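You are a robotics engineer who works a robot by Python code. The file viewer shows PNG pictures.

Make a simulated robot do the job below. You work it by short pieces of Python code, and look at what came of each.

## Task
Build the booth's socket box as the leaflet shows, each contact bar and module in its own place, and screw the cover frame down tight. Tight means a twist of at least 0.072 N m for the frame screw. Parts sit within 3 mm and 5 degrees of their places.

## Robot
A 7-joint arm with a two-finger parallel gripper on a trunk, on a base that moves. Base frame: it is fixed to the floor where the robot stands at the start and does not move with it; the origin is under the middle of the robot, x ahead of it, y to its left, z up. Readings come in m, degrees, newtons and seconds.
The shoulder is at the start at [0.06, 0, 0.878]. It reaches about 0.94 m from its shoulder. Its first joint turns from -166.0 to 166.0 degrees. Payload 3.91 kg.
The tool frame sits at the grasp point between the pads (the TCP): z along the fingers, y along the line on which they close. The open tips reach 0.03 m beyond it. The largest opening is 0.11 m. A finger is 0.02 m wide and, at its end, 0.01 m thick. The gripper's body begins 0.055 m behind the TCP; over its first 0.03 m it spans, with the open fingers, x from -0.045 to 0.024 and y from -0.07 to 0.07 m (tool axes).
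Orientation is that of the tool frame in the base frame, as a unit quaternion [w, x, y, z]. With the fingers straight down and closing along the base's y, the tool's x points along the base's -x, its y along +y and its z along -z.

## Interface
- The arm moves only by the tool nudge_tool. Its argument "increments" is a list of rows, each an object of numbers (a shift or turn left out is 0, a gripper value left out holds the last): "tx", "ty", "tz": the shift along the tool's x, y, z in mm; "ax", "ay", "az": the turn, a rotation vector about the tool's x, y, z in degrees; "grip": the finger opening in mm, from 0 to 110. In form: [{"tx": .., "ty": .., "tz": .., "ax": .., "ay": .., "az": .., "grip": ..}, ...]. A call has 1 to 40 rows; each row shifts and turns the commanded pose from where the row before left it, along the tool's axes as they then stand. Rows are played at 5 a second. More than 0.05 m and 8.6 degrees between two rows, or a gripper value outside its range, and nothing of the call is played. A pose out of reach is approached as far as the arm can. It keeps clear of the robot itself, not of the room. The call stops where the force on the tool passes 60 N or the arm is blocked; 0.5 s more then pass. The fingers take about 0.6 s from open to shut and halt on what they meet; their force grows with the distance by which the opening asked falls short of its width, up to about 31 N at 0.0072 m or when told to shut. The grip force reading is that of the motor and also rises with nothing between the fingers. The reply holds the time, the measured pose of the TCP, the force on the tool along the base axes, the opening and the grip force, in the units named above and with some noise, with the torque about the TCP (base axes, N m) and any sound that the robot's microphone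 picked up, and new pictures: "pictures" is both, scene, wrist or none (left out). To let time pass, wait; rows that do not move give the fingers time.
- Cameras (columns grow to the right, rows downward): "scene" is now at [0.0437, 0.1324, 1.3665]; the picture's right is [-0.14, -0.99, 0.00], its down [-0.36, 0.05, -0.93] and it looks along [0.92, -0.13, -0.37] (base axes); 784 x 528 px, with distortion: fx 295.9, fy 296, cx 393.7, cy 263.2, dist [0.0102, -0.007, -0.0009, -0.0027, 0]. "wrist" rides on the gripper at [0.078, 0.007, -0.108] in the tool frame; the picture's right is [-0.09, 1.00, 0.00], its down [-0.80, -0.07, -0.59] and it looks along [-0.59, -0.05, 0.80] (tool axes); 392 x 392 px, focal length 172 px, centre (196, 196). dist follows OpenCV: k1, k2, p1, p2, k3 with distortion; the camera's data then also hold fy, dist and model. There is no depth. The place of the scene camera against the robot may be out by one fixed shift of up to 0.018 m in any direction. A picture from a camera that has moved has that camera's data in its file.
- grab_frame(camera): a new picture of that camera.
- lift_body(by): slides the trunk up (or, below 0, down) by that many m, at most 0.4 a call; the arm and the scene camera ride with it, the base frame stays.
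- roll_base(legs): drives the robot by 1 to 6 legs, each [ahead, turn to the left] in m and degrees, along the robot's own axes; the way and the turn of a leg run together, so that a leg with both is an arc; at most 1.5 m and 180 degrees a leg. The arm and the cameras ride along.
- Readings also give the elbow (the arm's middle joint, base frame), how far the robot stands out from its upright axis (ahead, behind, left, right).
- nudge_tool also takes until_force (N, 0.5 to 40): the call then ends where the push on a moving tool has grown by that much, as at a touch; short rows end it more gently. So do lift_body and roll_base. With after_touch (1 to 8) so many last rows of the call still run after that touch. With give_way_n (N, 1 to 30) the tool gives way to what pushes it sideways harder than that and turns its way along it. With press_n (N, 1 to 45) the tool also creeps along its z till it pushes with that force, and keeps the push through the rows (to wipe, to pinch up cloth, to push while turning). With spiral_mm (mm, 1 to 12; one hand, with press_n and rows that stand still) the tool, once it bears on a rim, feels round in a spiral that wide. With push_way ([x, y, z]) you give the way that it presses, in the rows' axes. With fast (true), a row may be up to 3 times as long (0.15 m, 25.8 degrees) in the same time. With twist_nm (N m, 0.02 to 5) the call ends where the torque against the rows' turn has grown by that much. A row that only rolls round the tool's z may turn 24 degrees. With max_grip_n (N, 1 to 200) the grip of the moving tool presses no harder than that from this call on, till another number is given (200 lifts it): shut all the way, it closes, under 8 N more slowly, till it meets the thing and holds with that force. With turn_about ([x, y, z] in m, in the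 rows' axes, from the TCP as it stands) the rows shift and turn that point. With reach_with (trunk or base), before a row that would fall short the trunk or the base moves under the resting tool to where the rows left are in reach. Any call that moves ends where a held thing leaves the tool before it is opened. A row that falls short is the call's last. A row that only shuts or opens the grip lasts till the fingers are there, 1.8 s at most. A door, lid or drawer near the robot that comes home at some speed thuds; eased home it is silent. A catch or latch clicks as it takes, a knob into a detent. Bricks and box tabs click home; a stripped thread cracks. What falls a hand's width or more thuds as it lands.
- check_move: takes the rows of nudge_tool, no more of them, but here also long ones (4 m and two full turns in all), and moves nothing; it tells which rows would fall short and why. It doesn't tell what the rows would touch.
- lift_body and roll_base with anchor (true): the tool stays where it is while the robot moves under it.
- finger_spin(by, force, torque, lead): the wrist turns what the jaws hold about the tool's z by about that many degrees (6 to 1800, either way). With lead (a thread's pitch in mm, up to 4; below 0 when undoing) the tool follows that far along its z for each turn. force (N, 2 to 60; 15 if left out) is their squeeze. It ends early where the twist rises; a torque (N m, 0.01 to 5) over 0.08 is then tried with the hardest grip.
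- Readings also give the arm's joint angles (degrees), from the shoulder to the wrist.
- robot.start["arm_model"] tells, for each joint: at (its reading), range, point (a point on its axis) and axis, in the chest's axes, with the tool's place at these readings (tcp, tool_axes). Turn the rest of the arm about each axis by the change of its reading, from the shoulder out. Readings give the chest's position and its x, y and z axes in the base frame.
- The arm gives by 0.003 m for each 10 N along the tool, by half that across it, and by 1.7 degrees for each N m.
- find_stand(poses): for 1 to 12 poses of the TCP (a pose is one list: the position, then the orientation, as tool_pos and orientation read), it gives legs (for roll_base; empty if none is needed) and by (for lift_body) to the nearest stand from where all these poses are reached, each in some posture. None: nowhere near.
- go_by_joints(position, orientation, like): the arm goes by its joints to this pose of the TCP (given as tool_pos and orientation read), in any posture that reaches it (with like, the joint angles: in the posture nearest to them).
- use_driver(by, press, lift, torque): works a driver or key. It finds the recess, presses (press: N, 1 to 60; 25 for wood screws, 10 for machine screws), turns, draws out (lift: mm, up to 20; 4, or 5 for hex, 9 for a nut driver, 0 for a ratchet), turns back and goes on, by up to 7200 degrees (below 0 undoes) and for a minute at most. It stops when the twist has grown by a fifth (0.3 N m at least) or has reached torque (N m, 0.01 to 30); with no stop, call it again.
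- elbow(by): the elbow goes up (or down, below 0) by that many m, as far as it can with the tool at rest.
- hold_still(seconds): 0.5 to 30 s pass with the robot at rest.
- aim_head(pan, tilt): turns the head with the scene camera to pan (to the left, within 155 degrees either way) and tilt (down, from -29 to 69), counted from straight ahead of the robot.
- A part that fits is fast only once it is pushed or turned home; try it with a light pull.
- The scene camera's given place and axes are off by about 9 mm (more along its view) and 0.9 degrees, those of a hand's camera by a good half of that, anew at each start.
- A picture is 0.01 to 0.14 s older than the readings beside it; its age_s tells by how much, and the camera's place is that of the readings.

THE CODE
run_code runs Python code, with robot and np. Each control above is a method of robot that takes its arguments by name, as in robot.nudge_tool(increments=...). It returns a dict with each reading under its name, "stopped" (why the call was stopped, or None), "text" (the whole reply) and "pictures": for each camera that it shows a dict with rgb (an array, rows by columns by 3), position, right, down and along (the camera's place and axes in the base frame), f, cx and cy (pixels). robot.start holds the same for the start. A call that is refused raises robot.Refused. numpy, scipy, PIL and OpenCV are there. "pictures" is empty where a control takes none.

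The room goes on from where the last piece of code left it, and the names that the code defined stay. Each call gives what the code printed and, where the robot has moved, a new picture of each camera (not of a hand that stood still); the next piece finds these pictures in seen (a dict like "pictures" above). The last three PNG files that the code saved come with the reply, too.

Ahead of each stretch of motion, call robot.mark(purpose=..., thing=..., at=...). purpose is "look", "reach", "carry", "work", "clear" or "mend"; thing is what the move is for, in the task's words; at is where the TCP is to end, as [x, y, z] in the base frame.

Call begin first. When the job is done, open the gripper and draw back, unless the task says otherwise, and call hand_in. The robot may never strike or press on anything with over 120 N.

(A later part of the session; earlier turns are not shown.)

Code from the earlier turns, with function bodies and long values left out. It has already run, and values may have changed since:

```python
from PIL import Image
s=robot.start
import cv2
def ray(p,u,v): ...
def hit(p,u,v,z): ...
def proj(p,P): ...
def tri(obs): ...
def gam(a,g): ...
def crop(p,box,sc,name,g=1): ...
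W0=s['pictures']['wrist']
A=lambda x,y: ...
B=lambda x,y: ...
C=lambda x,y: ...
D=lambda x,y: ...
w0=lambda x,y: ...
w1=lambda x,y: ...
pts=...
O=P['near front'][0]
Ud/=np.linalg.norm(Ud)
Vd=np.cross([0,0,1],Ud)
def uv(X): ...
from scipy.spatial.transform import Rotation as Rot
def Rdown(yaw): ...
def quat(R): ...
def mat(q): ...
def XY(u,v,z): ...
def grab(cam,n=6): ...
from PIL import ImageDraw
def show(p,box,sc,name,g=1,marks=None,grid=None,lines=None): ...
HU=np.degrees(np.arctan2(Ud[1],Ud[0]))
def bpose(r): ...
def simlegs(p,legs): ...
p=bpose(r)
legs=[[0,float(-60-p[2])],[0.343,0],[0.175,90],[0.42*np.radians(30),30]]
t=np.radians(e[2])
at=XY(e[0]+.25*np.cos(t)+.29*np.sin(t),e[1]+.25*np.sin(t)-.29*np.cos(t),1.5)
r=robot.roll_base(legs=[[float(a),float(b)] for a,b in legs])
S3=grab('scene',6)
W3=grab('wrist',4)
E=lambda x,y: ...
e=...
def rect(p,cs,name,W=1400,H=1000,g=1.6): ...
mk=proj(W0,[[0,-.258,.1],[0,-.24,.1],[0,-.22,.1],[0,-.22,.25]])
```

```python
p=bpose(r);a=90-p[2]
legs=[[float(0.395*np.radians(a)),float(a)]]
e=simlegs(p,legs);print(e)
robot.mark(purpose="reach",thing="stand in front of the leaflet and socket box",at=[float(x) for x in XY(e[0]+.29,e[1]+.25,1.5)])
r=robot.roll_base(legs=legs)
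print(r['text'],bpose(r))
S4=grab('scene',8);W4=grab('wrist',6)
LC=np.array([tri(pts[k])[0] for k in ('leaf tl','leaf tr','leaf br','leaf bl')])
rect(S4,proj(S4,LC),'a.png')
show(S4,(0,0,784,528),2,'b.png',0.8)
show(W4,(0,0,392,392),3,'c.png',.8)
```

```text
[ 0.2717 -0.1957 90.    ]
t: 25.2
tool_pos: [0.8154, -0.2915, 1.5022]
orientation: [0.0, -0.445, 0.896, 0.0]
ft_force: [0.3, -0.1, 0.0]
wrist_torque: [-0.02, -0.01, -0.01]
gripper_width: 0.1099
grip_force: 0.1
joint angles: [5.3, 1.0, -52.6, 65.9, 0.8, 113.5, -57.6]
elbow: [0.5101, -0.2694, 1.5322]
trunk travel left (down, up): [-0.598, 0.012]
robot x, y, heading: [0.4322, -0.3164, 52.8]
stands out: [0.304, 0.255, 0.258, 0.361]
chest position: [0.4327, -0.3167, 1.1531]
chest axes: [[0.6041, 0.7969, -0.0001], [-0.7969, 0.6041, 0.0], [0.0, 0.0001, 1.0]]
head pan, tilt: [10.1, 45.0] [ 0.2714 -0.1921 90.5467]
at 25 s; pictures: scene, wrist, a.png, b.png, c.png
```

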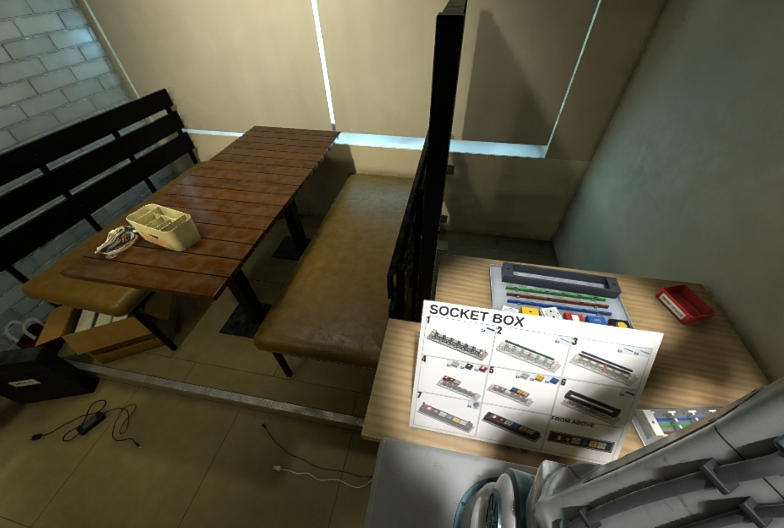

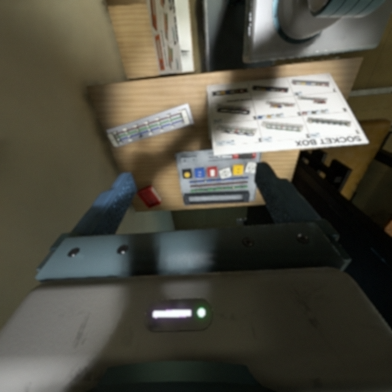

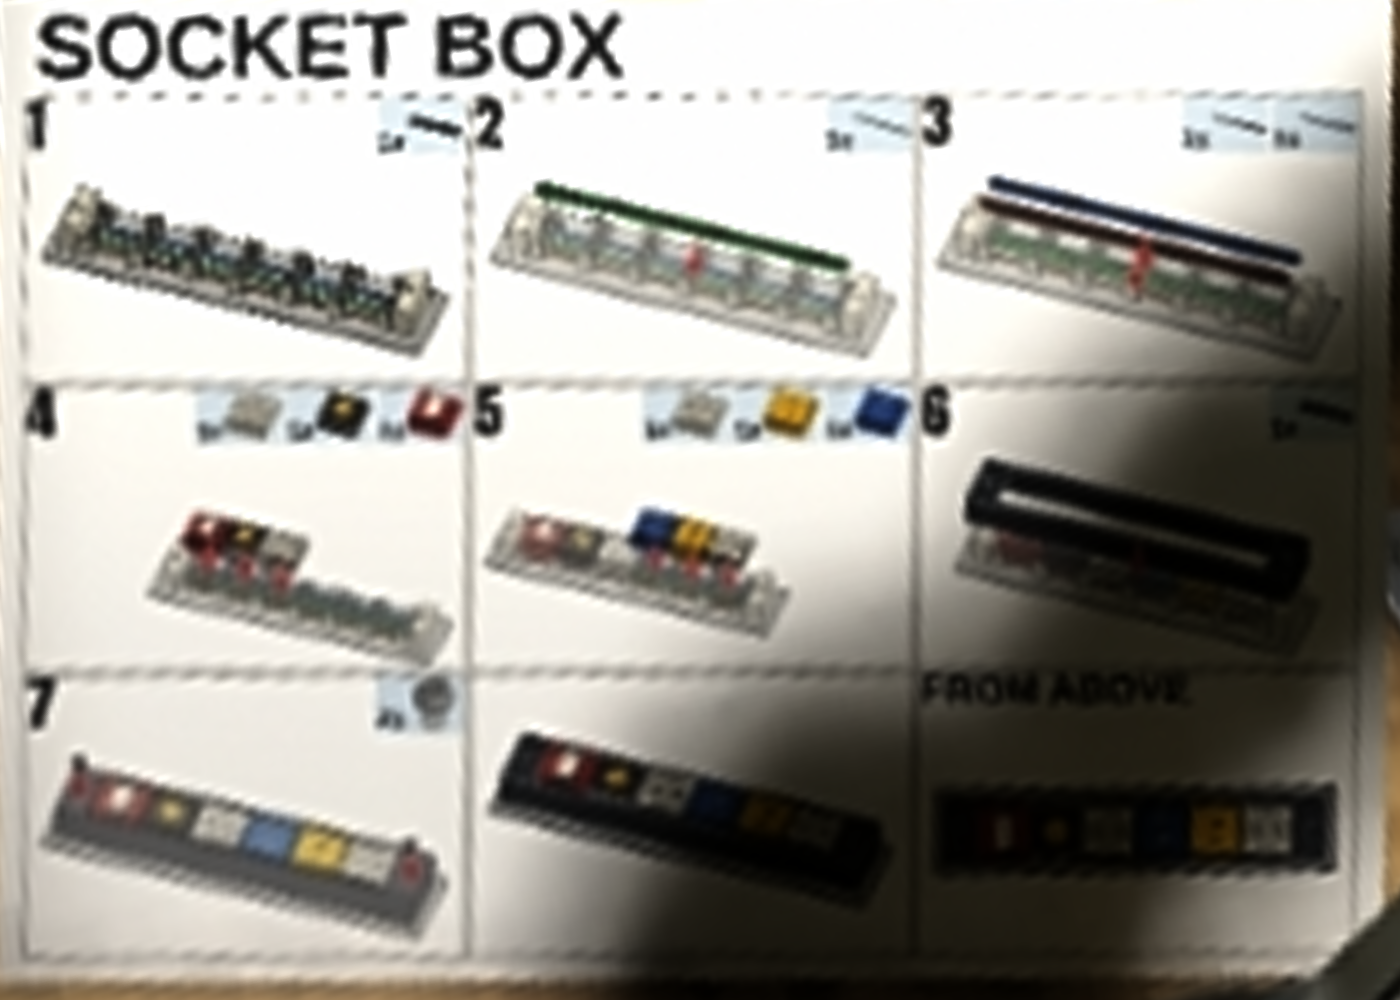

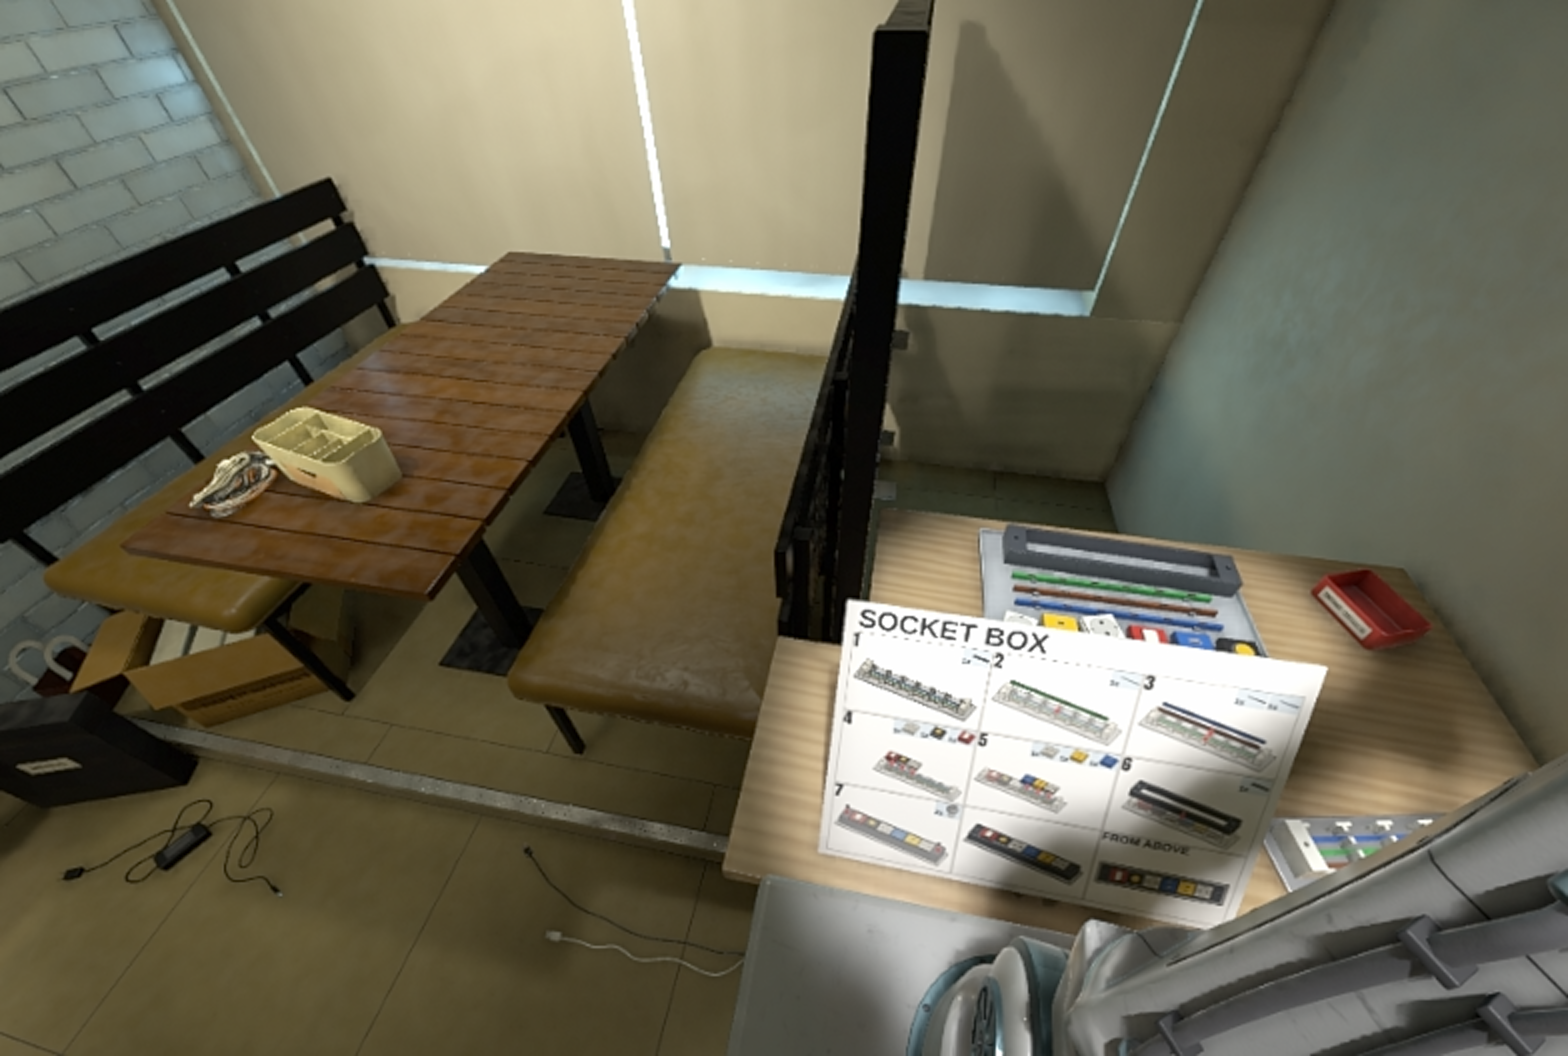

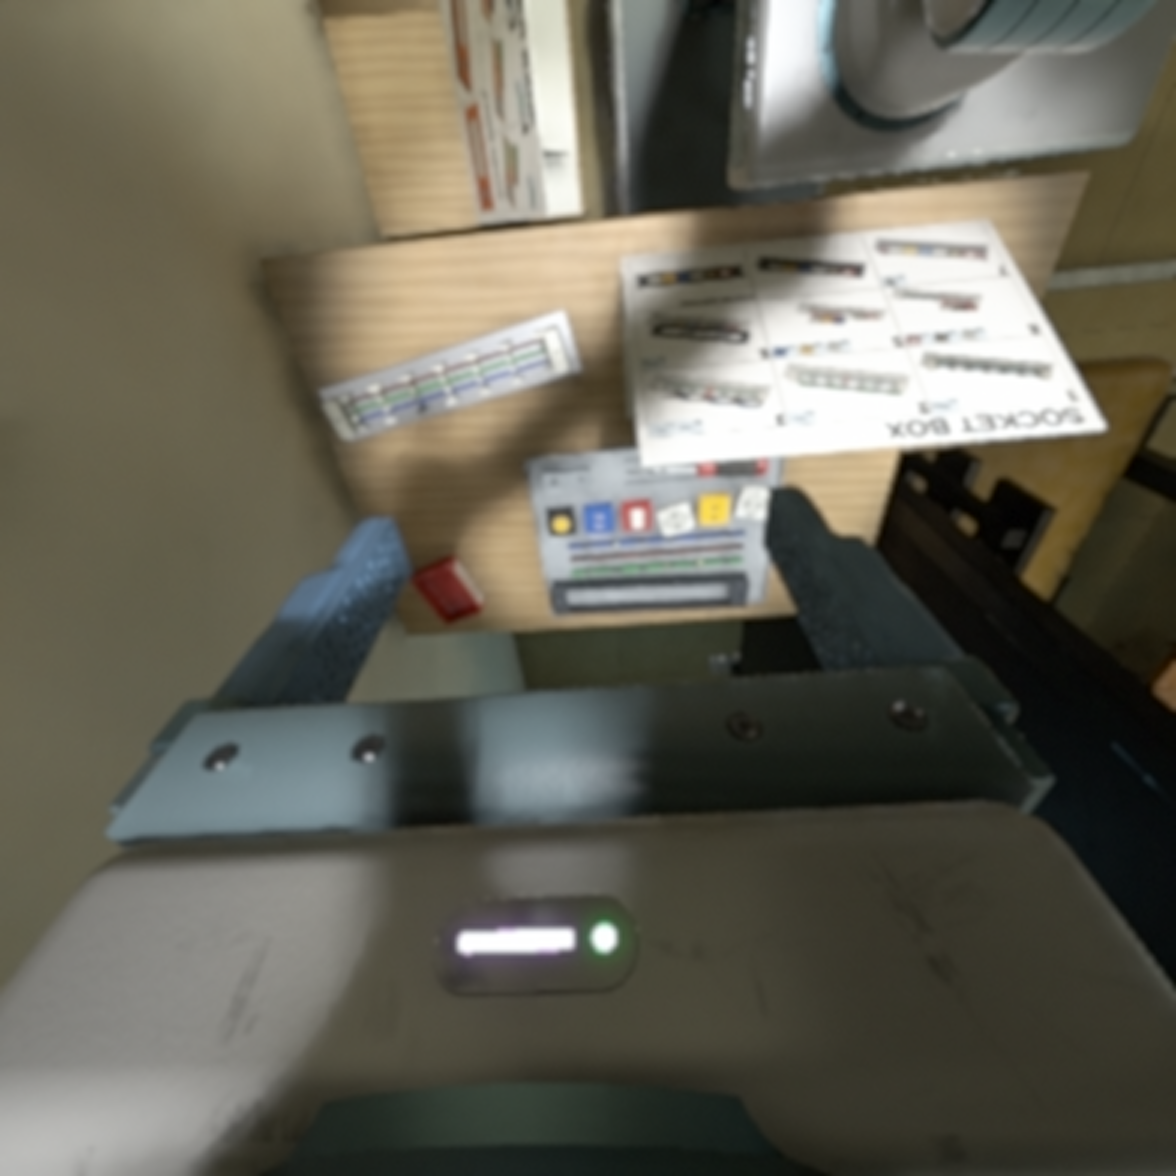

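```python
W4=grab('wrist',12)
show(W4,(165,135,275,215),12,'a.png',1.1,grid=10)
show(W4,(80,75,215,165),10,'b.png',1.0,grid=10)
show(S4,(480,250,720,340),6,'c.png',1.0,grid=20)
```

```text
at 25 s; pictures: a.png, b.png, c.png
```

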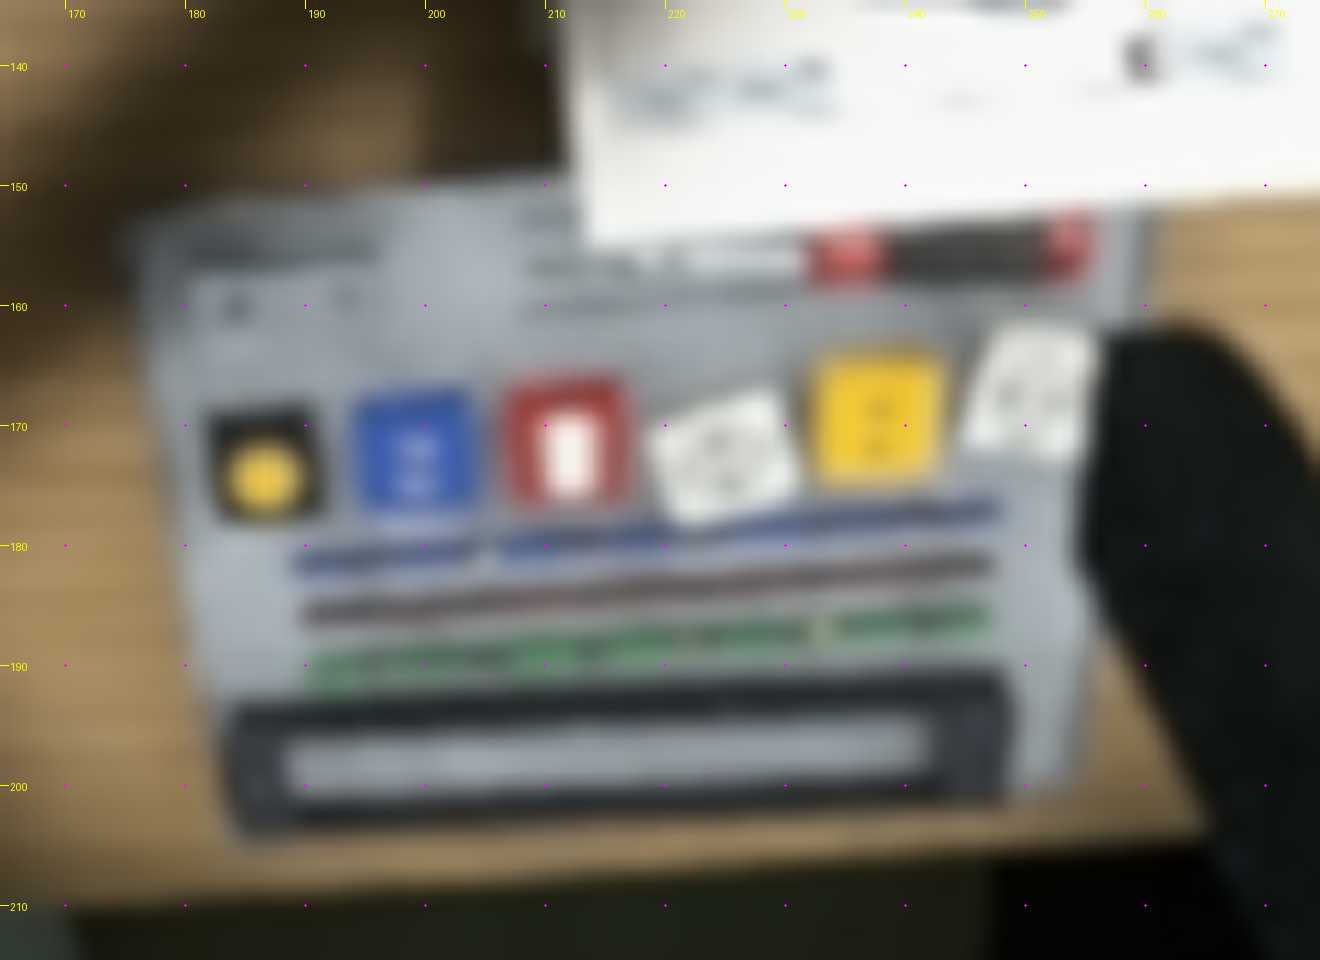

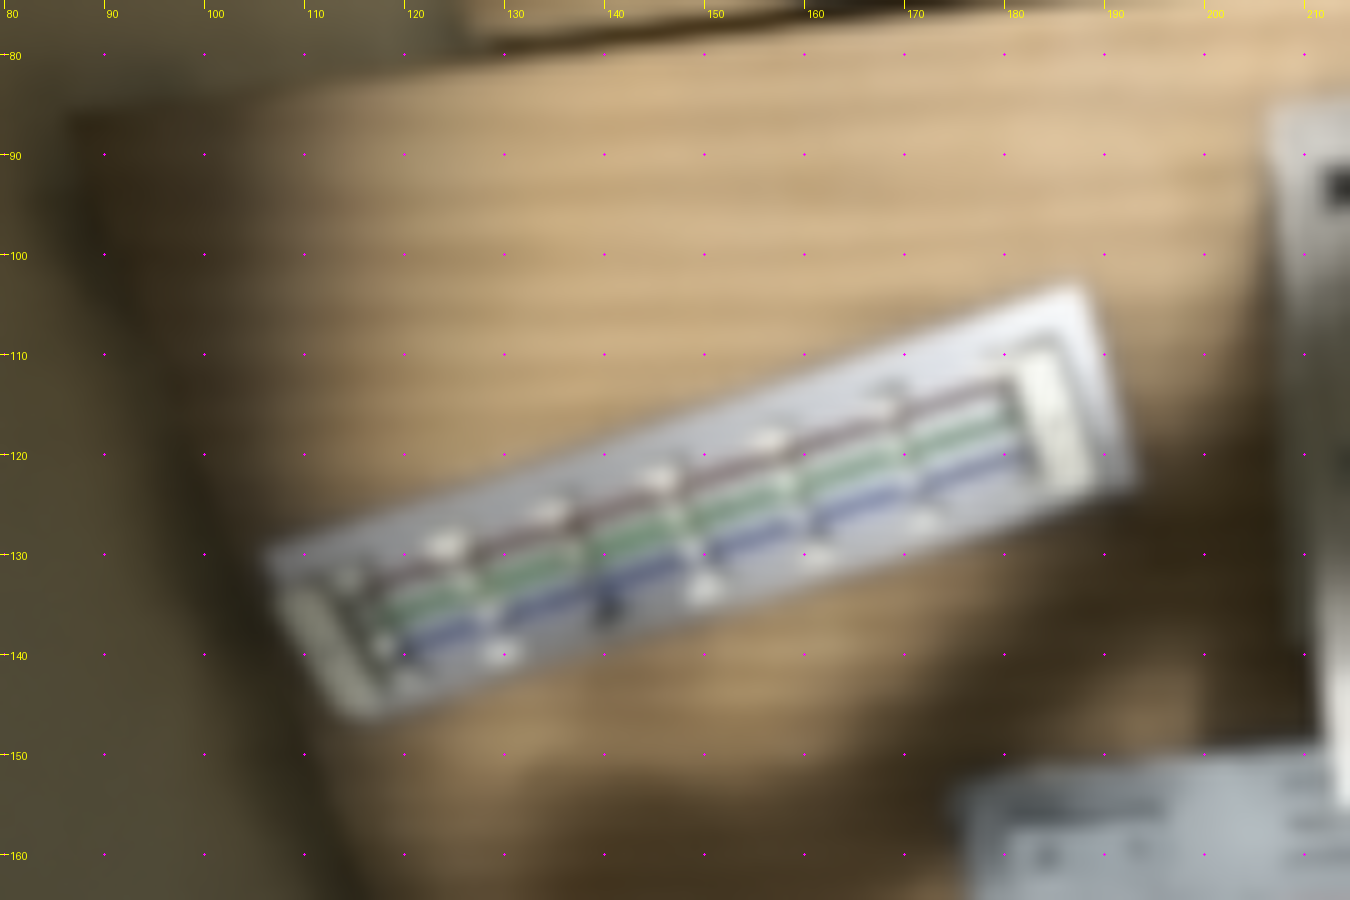

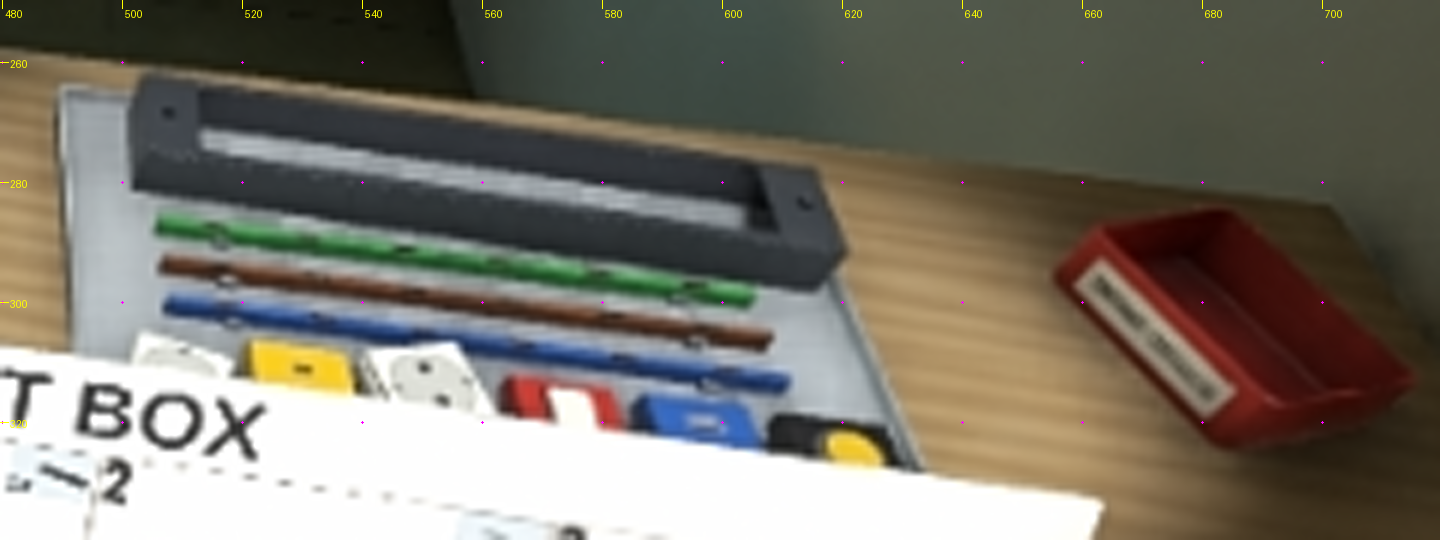

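```python
from scipy.spatial.transform import Slerp
from scipy.optimize import least_squares
AM=s['arm_model'];Q0=np.array(AM['at']);AP=np.array(AM['point']);AX=np.array(AM['axis']);AX/=np.linalg.norm(AX,axis=1)[:,None]
RD=np.array([Ud,Vd,[0,0,1.]]).T; OD=np.array([O[0],O[1],0.])   # desk -> base
def fk(q,r):
    R=np.array(r['chest axes']).T;t=np.array(r['chest position'])
    R,t=RD.T@R,RD.T@(t-OD)
    ps=[];axs=[]
    for i in range(7):
        ps.append(R@AP[i]+t);axs.append(R@AX[i])
        Ri=Rot.from_rotvec(AX[i]*np.radians(q[i]-Q0[i])).as_matrix()
        t=t+R@(AP[i]-Ri@AP[i]);R=R@Ri
    return R@np.array(AM['tcp'])+t,R@np.array(AM['tool_axes']).T,np.array(ps),np.array(axs)
def pose(r): return RD.T@(np.array(r['tool_pos'])-OD),RD.T@mat(r['orientation'])
def ypt(R):
    # yaw, and lean of tool z (deg) toward U and V
    return np.array([np.degrees(np.arctan2(-R[0,1],R[1,1])),np.degrees(np.arcsin(R[0,2])),np.degrees(np.arcsin(R[1,2]))])
def ik(q,p,R,r,n=30):
    q=np.array(q,float)
    for i in range(n):
        t,Rt,ps,axs=fk(q,r)
        e=np.r_[p-t,0.3*Rot.from_matrix(R@Rt.T).as_rotvec()]
        if np.linalg.norm(e)<1e-5:break
        J=np.vstack([np.cross(axs,t-ps).T,0.3*axs.T])
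        q+=np.degrees(J.T@np.linalg.solve(J@J.T+1e-5*np.eye(6),e)).clip(-10,10)
    return q,np.linalg.norm(e)
LU=np.array([uv(x) for x in LC])
LP=np.array([LU[3]+(LU[2]-LU[3])*a+(LU[0]-LU[3])*b for a in np.linspace(0,1,43) for b in np.linspace(0,1,31)])
def segd(P,a,b):
    t=((P-a)@(b-a)/((b-a)@(b-a))).clip(0,1);return np.linalg.norm(P-a-t[:,None]*(b-a),axis=1).min()
def clear(q,r):
    t,R,ps,_=fk(q,r)
    cam=t+R@[.078,.007,-.108]
    return np.array([segd(LP,ps[1],ps[3]),segd(LP,ps[3],ps[5]),segd(LP,ps[5],t),np.linalg.norm(LP-cam,axis=1).min()])
def plan(p0,R0,wps,v=0.04,w=7.5,blend=0.04):
    """wps: list of (p,R). returns list of poses, one per row, smooth through corners"""
    ps=[np.array(p0,float)]+[np.array(a,float) for a,_ in wps];Rs=[R0]+[b for _,b in wps]
    L=[max(np.linalg.norm(ps[i+1]-ps[i])/v,np.degrees(Rot.from_matrix(Rs[i].T@Rs[i+1]).magnitude())/w,1e-4) for i in range(len(wps))]
    T=np.r_[0,np.cumsum(L)];sl=Slerp(T,Rot.from_matrix(Rs));ps=np.array(ps)
    lin=lambda t:np.array([np.interp(t,T,ps[:,k]) for k in range(3)])
    def at(t):
        for i in range(1,len(T)-1):
            b=min(blend/v,L[i-1]/2,L[i]/2)
            if abs(t-T[i])<b:
                a=(t-T[i]+b)/(2*b);return (1-a)**2*lin(T[i]-b)+2*a*(1-a)*ps[i]+a*a*lin(T[i]+b)
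        return lin(t)
    n=1
    while True:
        k=np.arange(n);sp=np.minimum(1,np.minimum((k+1)*.4,(n-k)*.34))
        if sp.sum()>=T[-1]:break
        n+=1
    ts=(np.cumsum(sp)/sp.sum()*T[-1]).clip(0,T[-1])
    return [(at(t),sl(t).as_matrix()) for t in ts]
def torows(p0,R0,path,grip=None):
    rows=[]
    for p,R in path:
        d=R0.T@(p-p0)*1000;a=np.degrees(Rot.from_matrix(R0.T@R).as_rotvec())
        row=dict(zip(('tx','ty','tz','ax','ay','az'),[round(float(x),3) for x in np.r_[d,a]]))
        if grip is not None: row['grip']=float(grip)
        rows.append(row);p0,R0=p,R
    return rows
def preview(wps,q=None,start=None,verbose=False,**kw):
    p0,R0=start or pose(ST);path=plan(p0,R0,wps,**kw);q=ST['joint angles'] if q is None else q;cs=[]
    for p,R in path:
        q,e=ik(q,p,R,ST);c=clear(q,ST);cs.append(c)
        if verbose or e>1e-3: print(p,q.round(0),round(e,4),c.round(3),fk(q,ST)[2][3].round(3))
    print(len(path),'rows; min clear',np.min(cs,0).round(3),'q',q.round(0),'elbow',fk(q,ST)[2][3].round(3))
    if start is None and len(path)<=40: print(robot.check_move(increments=torows(p0,R0,path))['text'])
    return q
ST=r
def status(r=None):
    r=r or ST;p,R=pose(r)
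    print('t',r['t'],'p',p,'ypt',ypt(R).round(2),'F',(RD.T@np.array(r['ft_force'])).round(1),'T',(RD.T@np.array(r['wrist_torque'])).round(2),'w',r['gripper_width'],r['grip_force'],'stop',r['stopped'])
    print('  q',r['joint angles'],'elbow',uv(np.array(r['elbow'])).round(3),'chest',r['chest position'][2],'clear',clear(r['joint angles'],r).round(3))
    ex={k:v for k,v in r.items() if k not in s}
    if ex: print('  ',ex)
status();print(fk(ST['joint angles'],ST)[0])
q=preview([([.53,.36,1.22],Rdown(50)),([.484,.478,1.02],Rdown(0)),([.484,.478,.92],Rdown(0))],verbose=True)
```

```text
t 25.2 p [0.5592 0.0621 1.5022] ypt [90.57  0.    0.  ] F [0.3 0.1 0. ] T [-0.01 -0.02 -0.01] w 0.1099 0.1 stop None
  q [5.3, 1.0, -52.6, 65.9, 0.8, 113.5, -57.6] elbow [ 0.304 -0.107  1.532] chest 1.1531 clear [0.281 0.486 0.379 0.506]
[0.5599 0.0621 1.5018]
[0.5581 0.0733 1.4916] [  4.   1. -52.  68.   1. 112. -54.] 0.0 [0.281 0.486 0.365 0.492] [ 0.303 -0.105  1.533]
[0.5559 0.0956 1.4705] [  3.   1. -50.  71.   1. 108. -48.] 0.0 [0.281 0.484 0.338 0.464] [ 0.302 -0.102  1.533]
[0.5532 0.1234 1.4441] [  1.   2. -49.  75.   2. 103. -42.] 0.0 [0.281 0.473 0.306 0.429] [ 0.301 -0.092  1.532]
[0.5504 0.1513 1.4177] [  1.   4. -49.  78.   3.  99. -36.] 0.0 [0.281 0.456 0.275 0.395] [ 0.3   -0.078  1.53 ]
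[0.5477 0.1792 1.3913] [ -0.   7. -48.  80.   5.  95. -31.] 0.0 [0.281 0.435 0.247 0.361] [ 0.299 -0.06   1.527]
[0.545  0.207  1.3649] [ -1.  10. -48.  81.   8.  92. -27.] 0.0 [0.281 0.412 0.221 0.33 ] [ 0.297 -0.039  1.523]
[0.5422 0.2349 1.3385] [ -1.  14. -47.  82.  10.  88. -23.] 0.0 [0.281 0.39  0.2   0.3  ] [ 0.296 -0.016  1.516]
[0.5395 0.2627 1.3121] [ -1.  18. -47.  82.  13.  86. -19.] 0.0 [0.281 0.368 0.184 0.274] [0.296 0.009 1.507]
[0.5368 0.2906 1.2857] [ -1.  22. -47.  82.  16.  83. -15.] 0.0 [0.281 0.347 0.176 0.251] [0.295 0.035 1.496]
[0.5341 0.3185 1.2593] [ -0.  26. -46.  80.  19.  81. -10.] 0.0 [0.28  0.327 0.175 0.232] [0.295 0.061 1.482]
[0.5311 0.3455 1.2328] [ -0.  31. -45.  78.  22.  80.  -6.] 0.0 [0.267 0.308 0.182 0.22 ] [0.296 0.085 1.466]
[0.5264 0.3679 1.2051] [ -0.  35. -45.  77.  24.  78.  -0.] 0.0 [0.255 0.289 0.192 0.212] [0.294 0.106 1.45 ]
[0.52   0.3857 1.1764] [ -1.  38. -46.  77.  27.  76.   7.] 0.0 [0.242 0.272 0.202 0.209] [0.29  0.124 1.435]
[0.5133 0.4027 1.1476] [ -2.  42. -46.  77.  30.  74.  14.] 0.0 [0.229 0.254 0.217 0.212] [0.287 0.142 1.419]
[0.5067 0.4198 1.1187] [ -2.  46. -46.  76.  33.  72.  21.] 0.0 [0.214 0.237 0.234 0.223] [0.283 0.159 1.4  ]
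[0.5001 0.4368 1.0899] [ -3.  50. -46.  74.  35.  71.  29.] 0.0 [0.197 0.22  0.251 0.24 ] [0.281 0.175 1.38 ]
[0.4934 0.4538 1.061 ] [ -3.  54. -46.  72.  38.  70.  37.] 0.0 [0.179 0.203 0.268 0.262] [0.279 0.19  1.358]
[0.4874 0.4693 1.0313] [ -3.  58. -46.  69.  41.  69.  44.] 0.0 [0.159 0.184 0.284 0.286] [0.277 0.204 1.334]
[0.4843 0.4771 0.9972] [ -3.  61. -45.  68.  43.  67.  47.] 0.0 [0.142 0.167 0.291 0.301] [0.278 0.214 1.313]
[0.484  0.478  0.9592] [ -2.  64. -44.  68.  44.  64.  47.] 0.0 [0.127 0.15  0.292 0.309] [0.28  0.223 1.295]
[0.484  0.478  0.9331] [ -2.  66. -43.  68.  45.  62.  46.] 0.0 [0.116 0.139 0.292 0.317] [0.282 0.228 1.281]
[0.484 0.478 0.92 ] [ -2.  67. -43.  68.  46.  61.  46.] 0.0 [0.11  0.134 0.293 0.321] [0.283 0.23  1.274]
22 rows; min clear [0.11  0.134 0.175 0.209] q [ -2.  67. -43.  68.  46.  61.  46.] elbow [0.283 0.23  1.274]
every row is in reach
at 25 s; pictures: scene, wrist
```

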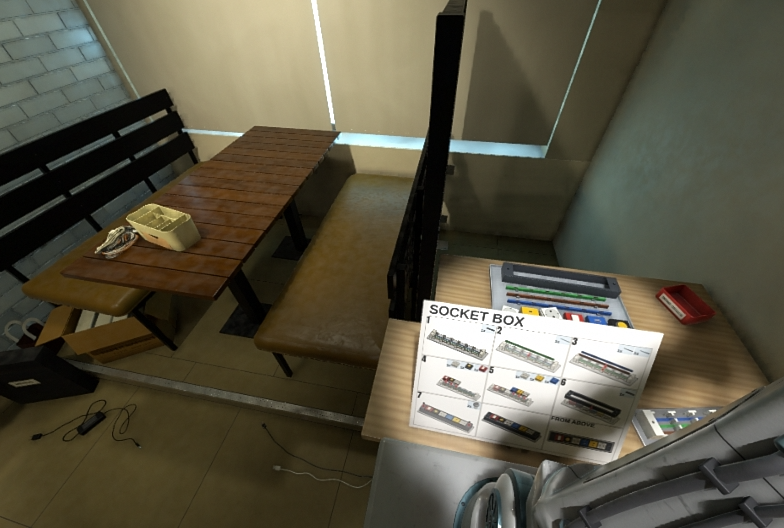

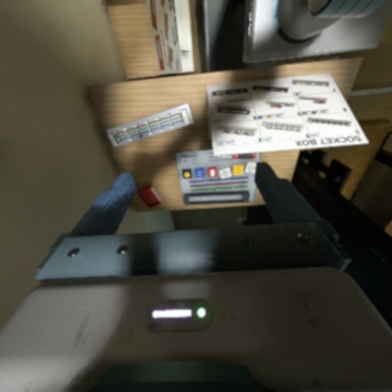

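```python
def mark(purpose,thing,p):
    robot.mark(purpose=purpose,thing=thing,at=[round(float(x),4) for x in XY(*p)])
def run(rows,**kw):
    global ST
    ST=robot.nudge_tool(increments=rows,**kw);status();return ST
def go(wps,grip=None,v=0.04,w=7.5,blend=0.04,start=None,**kw):
    p0,R0=start or pose(ST);path=plan(p0,R0,wps,v,w,blend)
    return run(torows(p0,R0,path,grip),**kw)
def toD(p):
    p=dict(p);p['position']=RD.T@(p['position']-OD)
    for k in ('right','down','along'):p[k]=RD.T@p[k]
    return p
PIC={}
def snap(name,n=8):
    w=toD(grab('wrist',n));sc=toD(grab('scene',4));w['st']=ST;sc['st']=ST
    PIC[name]=w;PIC['s'+name]=sc;return w,sc
PIC['0']=toD(W4);PIC['0']['st']=ST;PIC['s0']=toD(S4)
wp=[([.69,.18,1.04],Rdown(55))]
preview(wp)
mark('reach','green contact bar',[.484,.478,.92])
go(wp,grip=80)
w,sc=snap('1')
show(w,(0,0,392,260),4,'a.png',.8,grid=20)
show(sc,(392,150,784,528),4,'b.png',.7)
```

```text
15 rows; min clear [0.244 0.177 0.146 0.137] q [ 22.  41. -44.  99.  34.  54. -45.] elbow [0.396 0.107 1.424]
every row is in reach
t 28.6 p [0.6924 0.1787 1.0396] ypt [55.13 -0.17  0.32] F [-0.   0.9  0.6] T [ 0.01  0.01 -0.02] w 0.0801 0.3 stop None
  q [23.9, 40.1, -42.8, 99.3, 33.1, 54.0, -44.7] elbow [0.4   0.102 1.425] chest 1.1528 clear [0.247 0.18  0.178 0.14 ]
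   {"joints allow a turn about the tool's z of": [240.0, -200.0]}
at 29 s; pictures: scene, wrist, a.png, b.png
```

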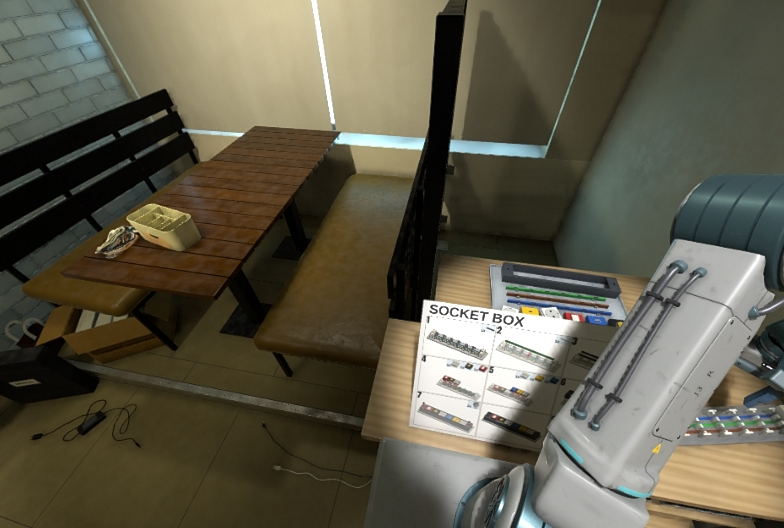

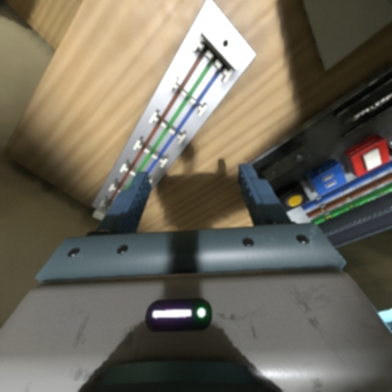

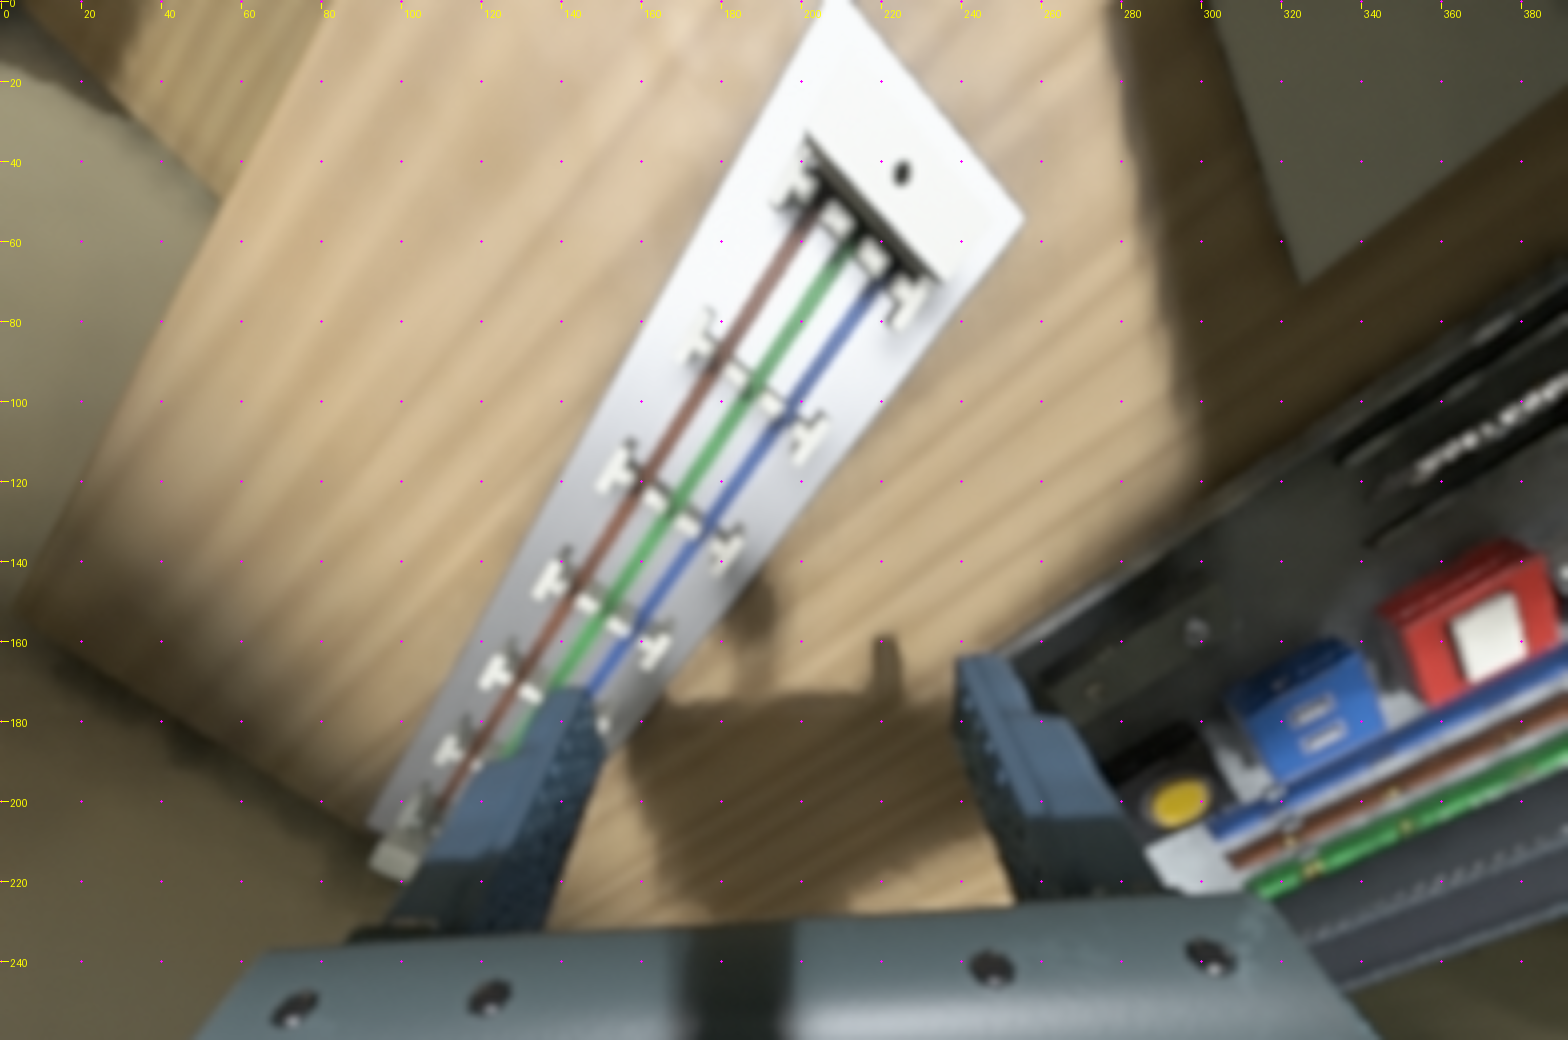

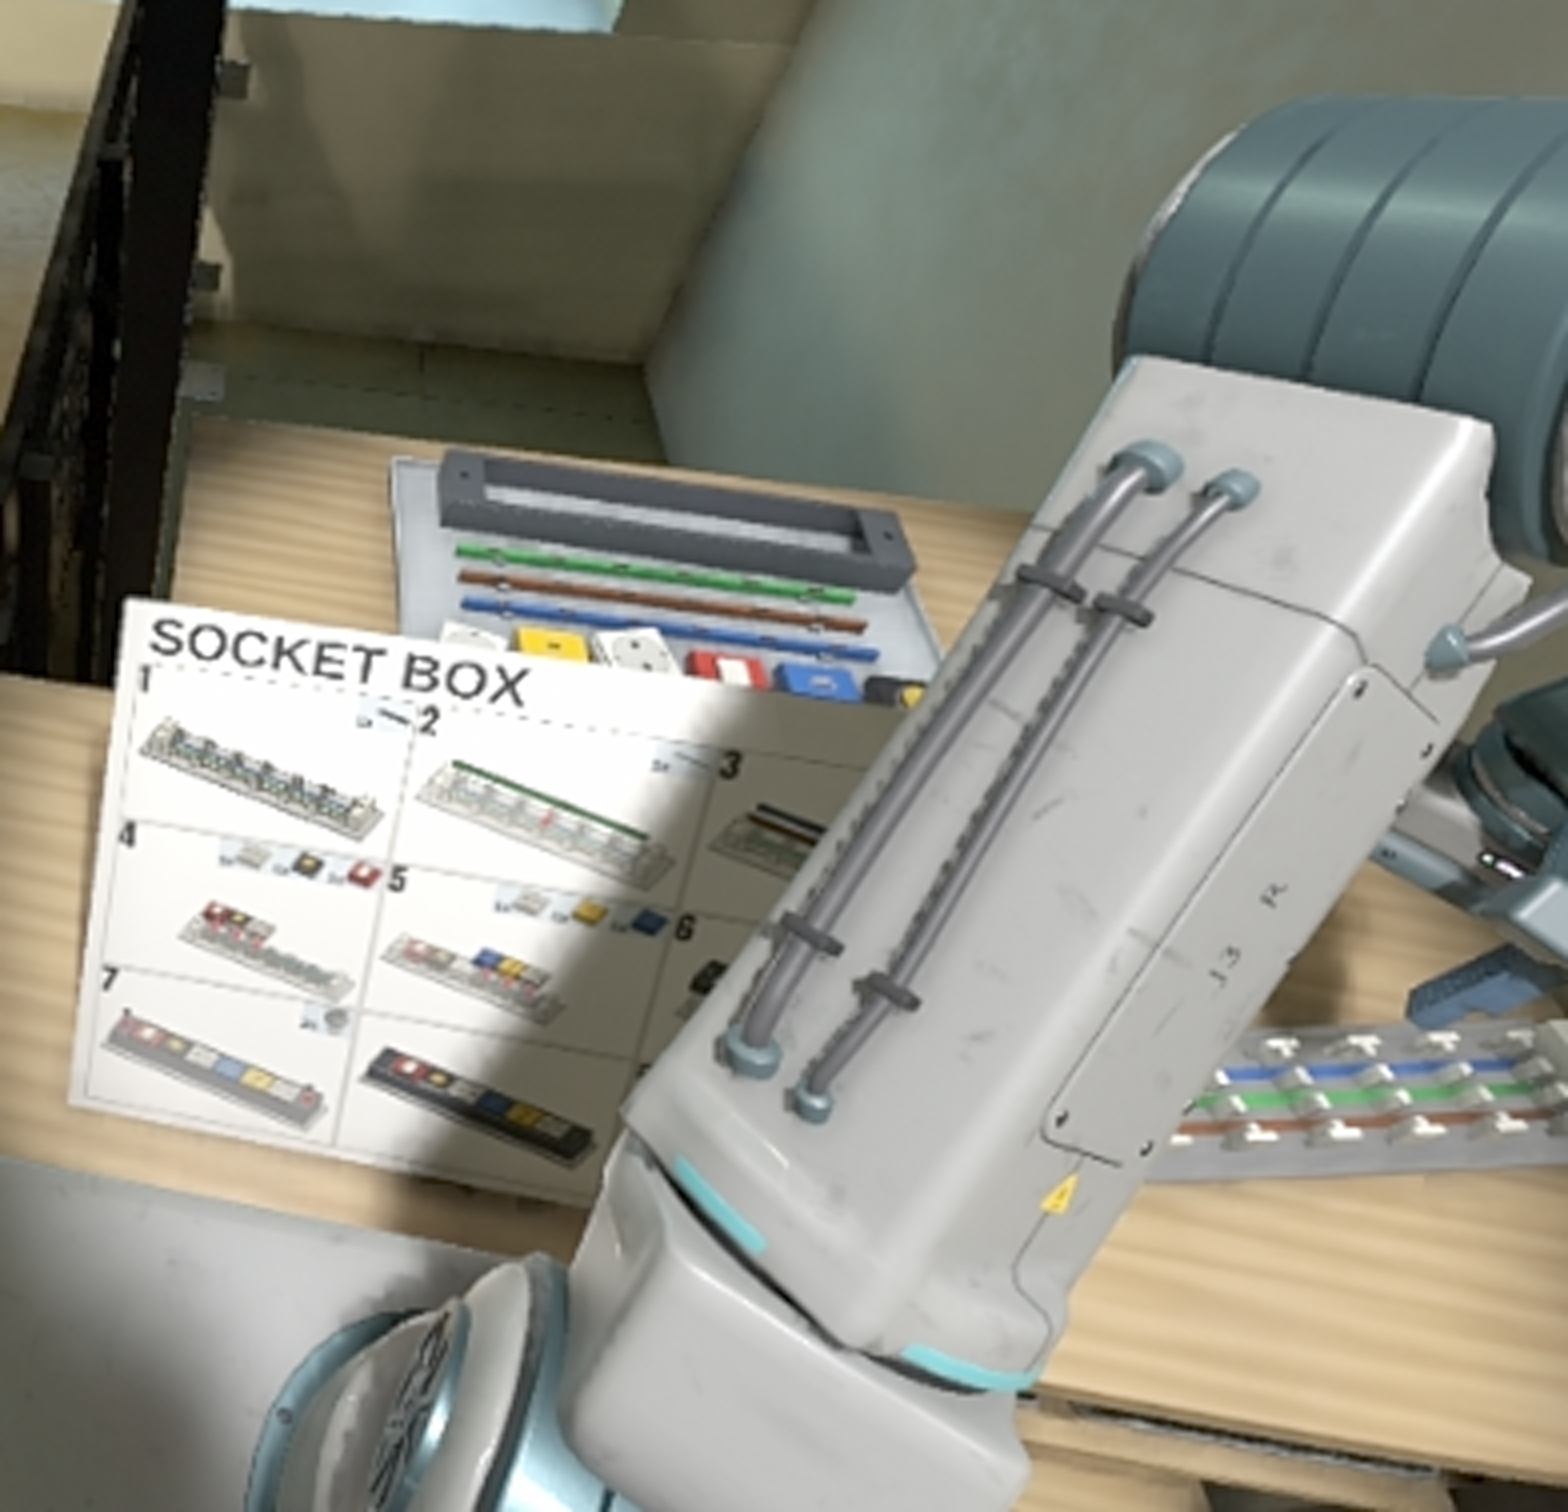

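```python
def ortho(p,c,ang,xr,yr,z,res=0.00025,g=1,name=None,grid=0.01,lines=None):
    a=np.radians(ang);ex=np.array([np.cos(a),np.sin(a),0]);ey=np.array([-np.sin(a),np.cos(a),0])
    xs=np.arange(xr[0],xr[1],res);ys=np.arange(yr[1],yr[0],-res)
    X,Y=np.meshgrid(xs,ys);Pw=np.array([c[0],c[1],z])+X[...,None]*ex+Y[...,None]*ey
    m=proj(p,Pw.reshape(-1,3)).reshape(X.shape+(2,)).astype(np.float32)
    im=cv2.remap(p.get('rgbf',p['rgb']).astype(np.float32),m[...,0],m[...,1],cv2.INTER_CUBIC).clip(0,255)
    I=Image.fromarray(gam(im,g));d=ImageDraw.Draw(I)
    T=lambda x,y:((x-xr[0])/res,(yr[1]-y)/res)
    if grid:
        for i in range(int(np.ceil(xr[0]/grid)),int(xr[1]/grid)+1):
            x=T(i*grid,0)[0];d.text((x-6,2),str(round(i*grid*1000)),fill=(255,255,0))
            for j in range(int(np.ceil(yr[0]/grid)),int(np.floor(yr[1]/grid))+1):
                y=T(0,j*grid)[1];d.ellipse([x-1,y-1,x+1,y+1],fill=(255,0,255))
                d.text((1,y-5),str(round(j*grid*1000)),fill=(255,255,0))
    if lines:
        for L in lines:d.line([T(x,y) for x,y in L],fill=(0,255,255))
    if name:I.save(name)
    return I,im
def stack(Is,name,hor=False):
    if hor:
        o=Image.new('RGB',(sum(i.width for i in Is),max(i.height for i in Is)));y=0
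        for i in Is:o.paste(i,(y,0));y+=i.width
    else:
        o=Image.new('RGB',(max(i.width for i in Is),sum(i.height for i in Is)));y=0
        for i in Is:o.paste(i,(0,y));y+=i.height
    o.save(name)
PIC['1']=toD(grab('wrist',16));PIC['1']['st']=ST;w=PIC['1']
show(w,(130,0,270,150),9,'a.png',1.6,grid=10)
show(w,(250,80,392,240),8,'b.png',.55,grid=10)
stack([ortho(w,(.75,.155),11.5,(-.2,.2),(-.05,.05),z,g=1.3)[0] for z in (.888,.905)]+[ortho(PIC['s1'],(.75,.155),11.5,(-.2,.2),(-.05,.05),.888)[0]],'c.png')
```

```text
at 29 s; pictures: a.png, b.png, c.png
```

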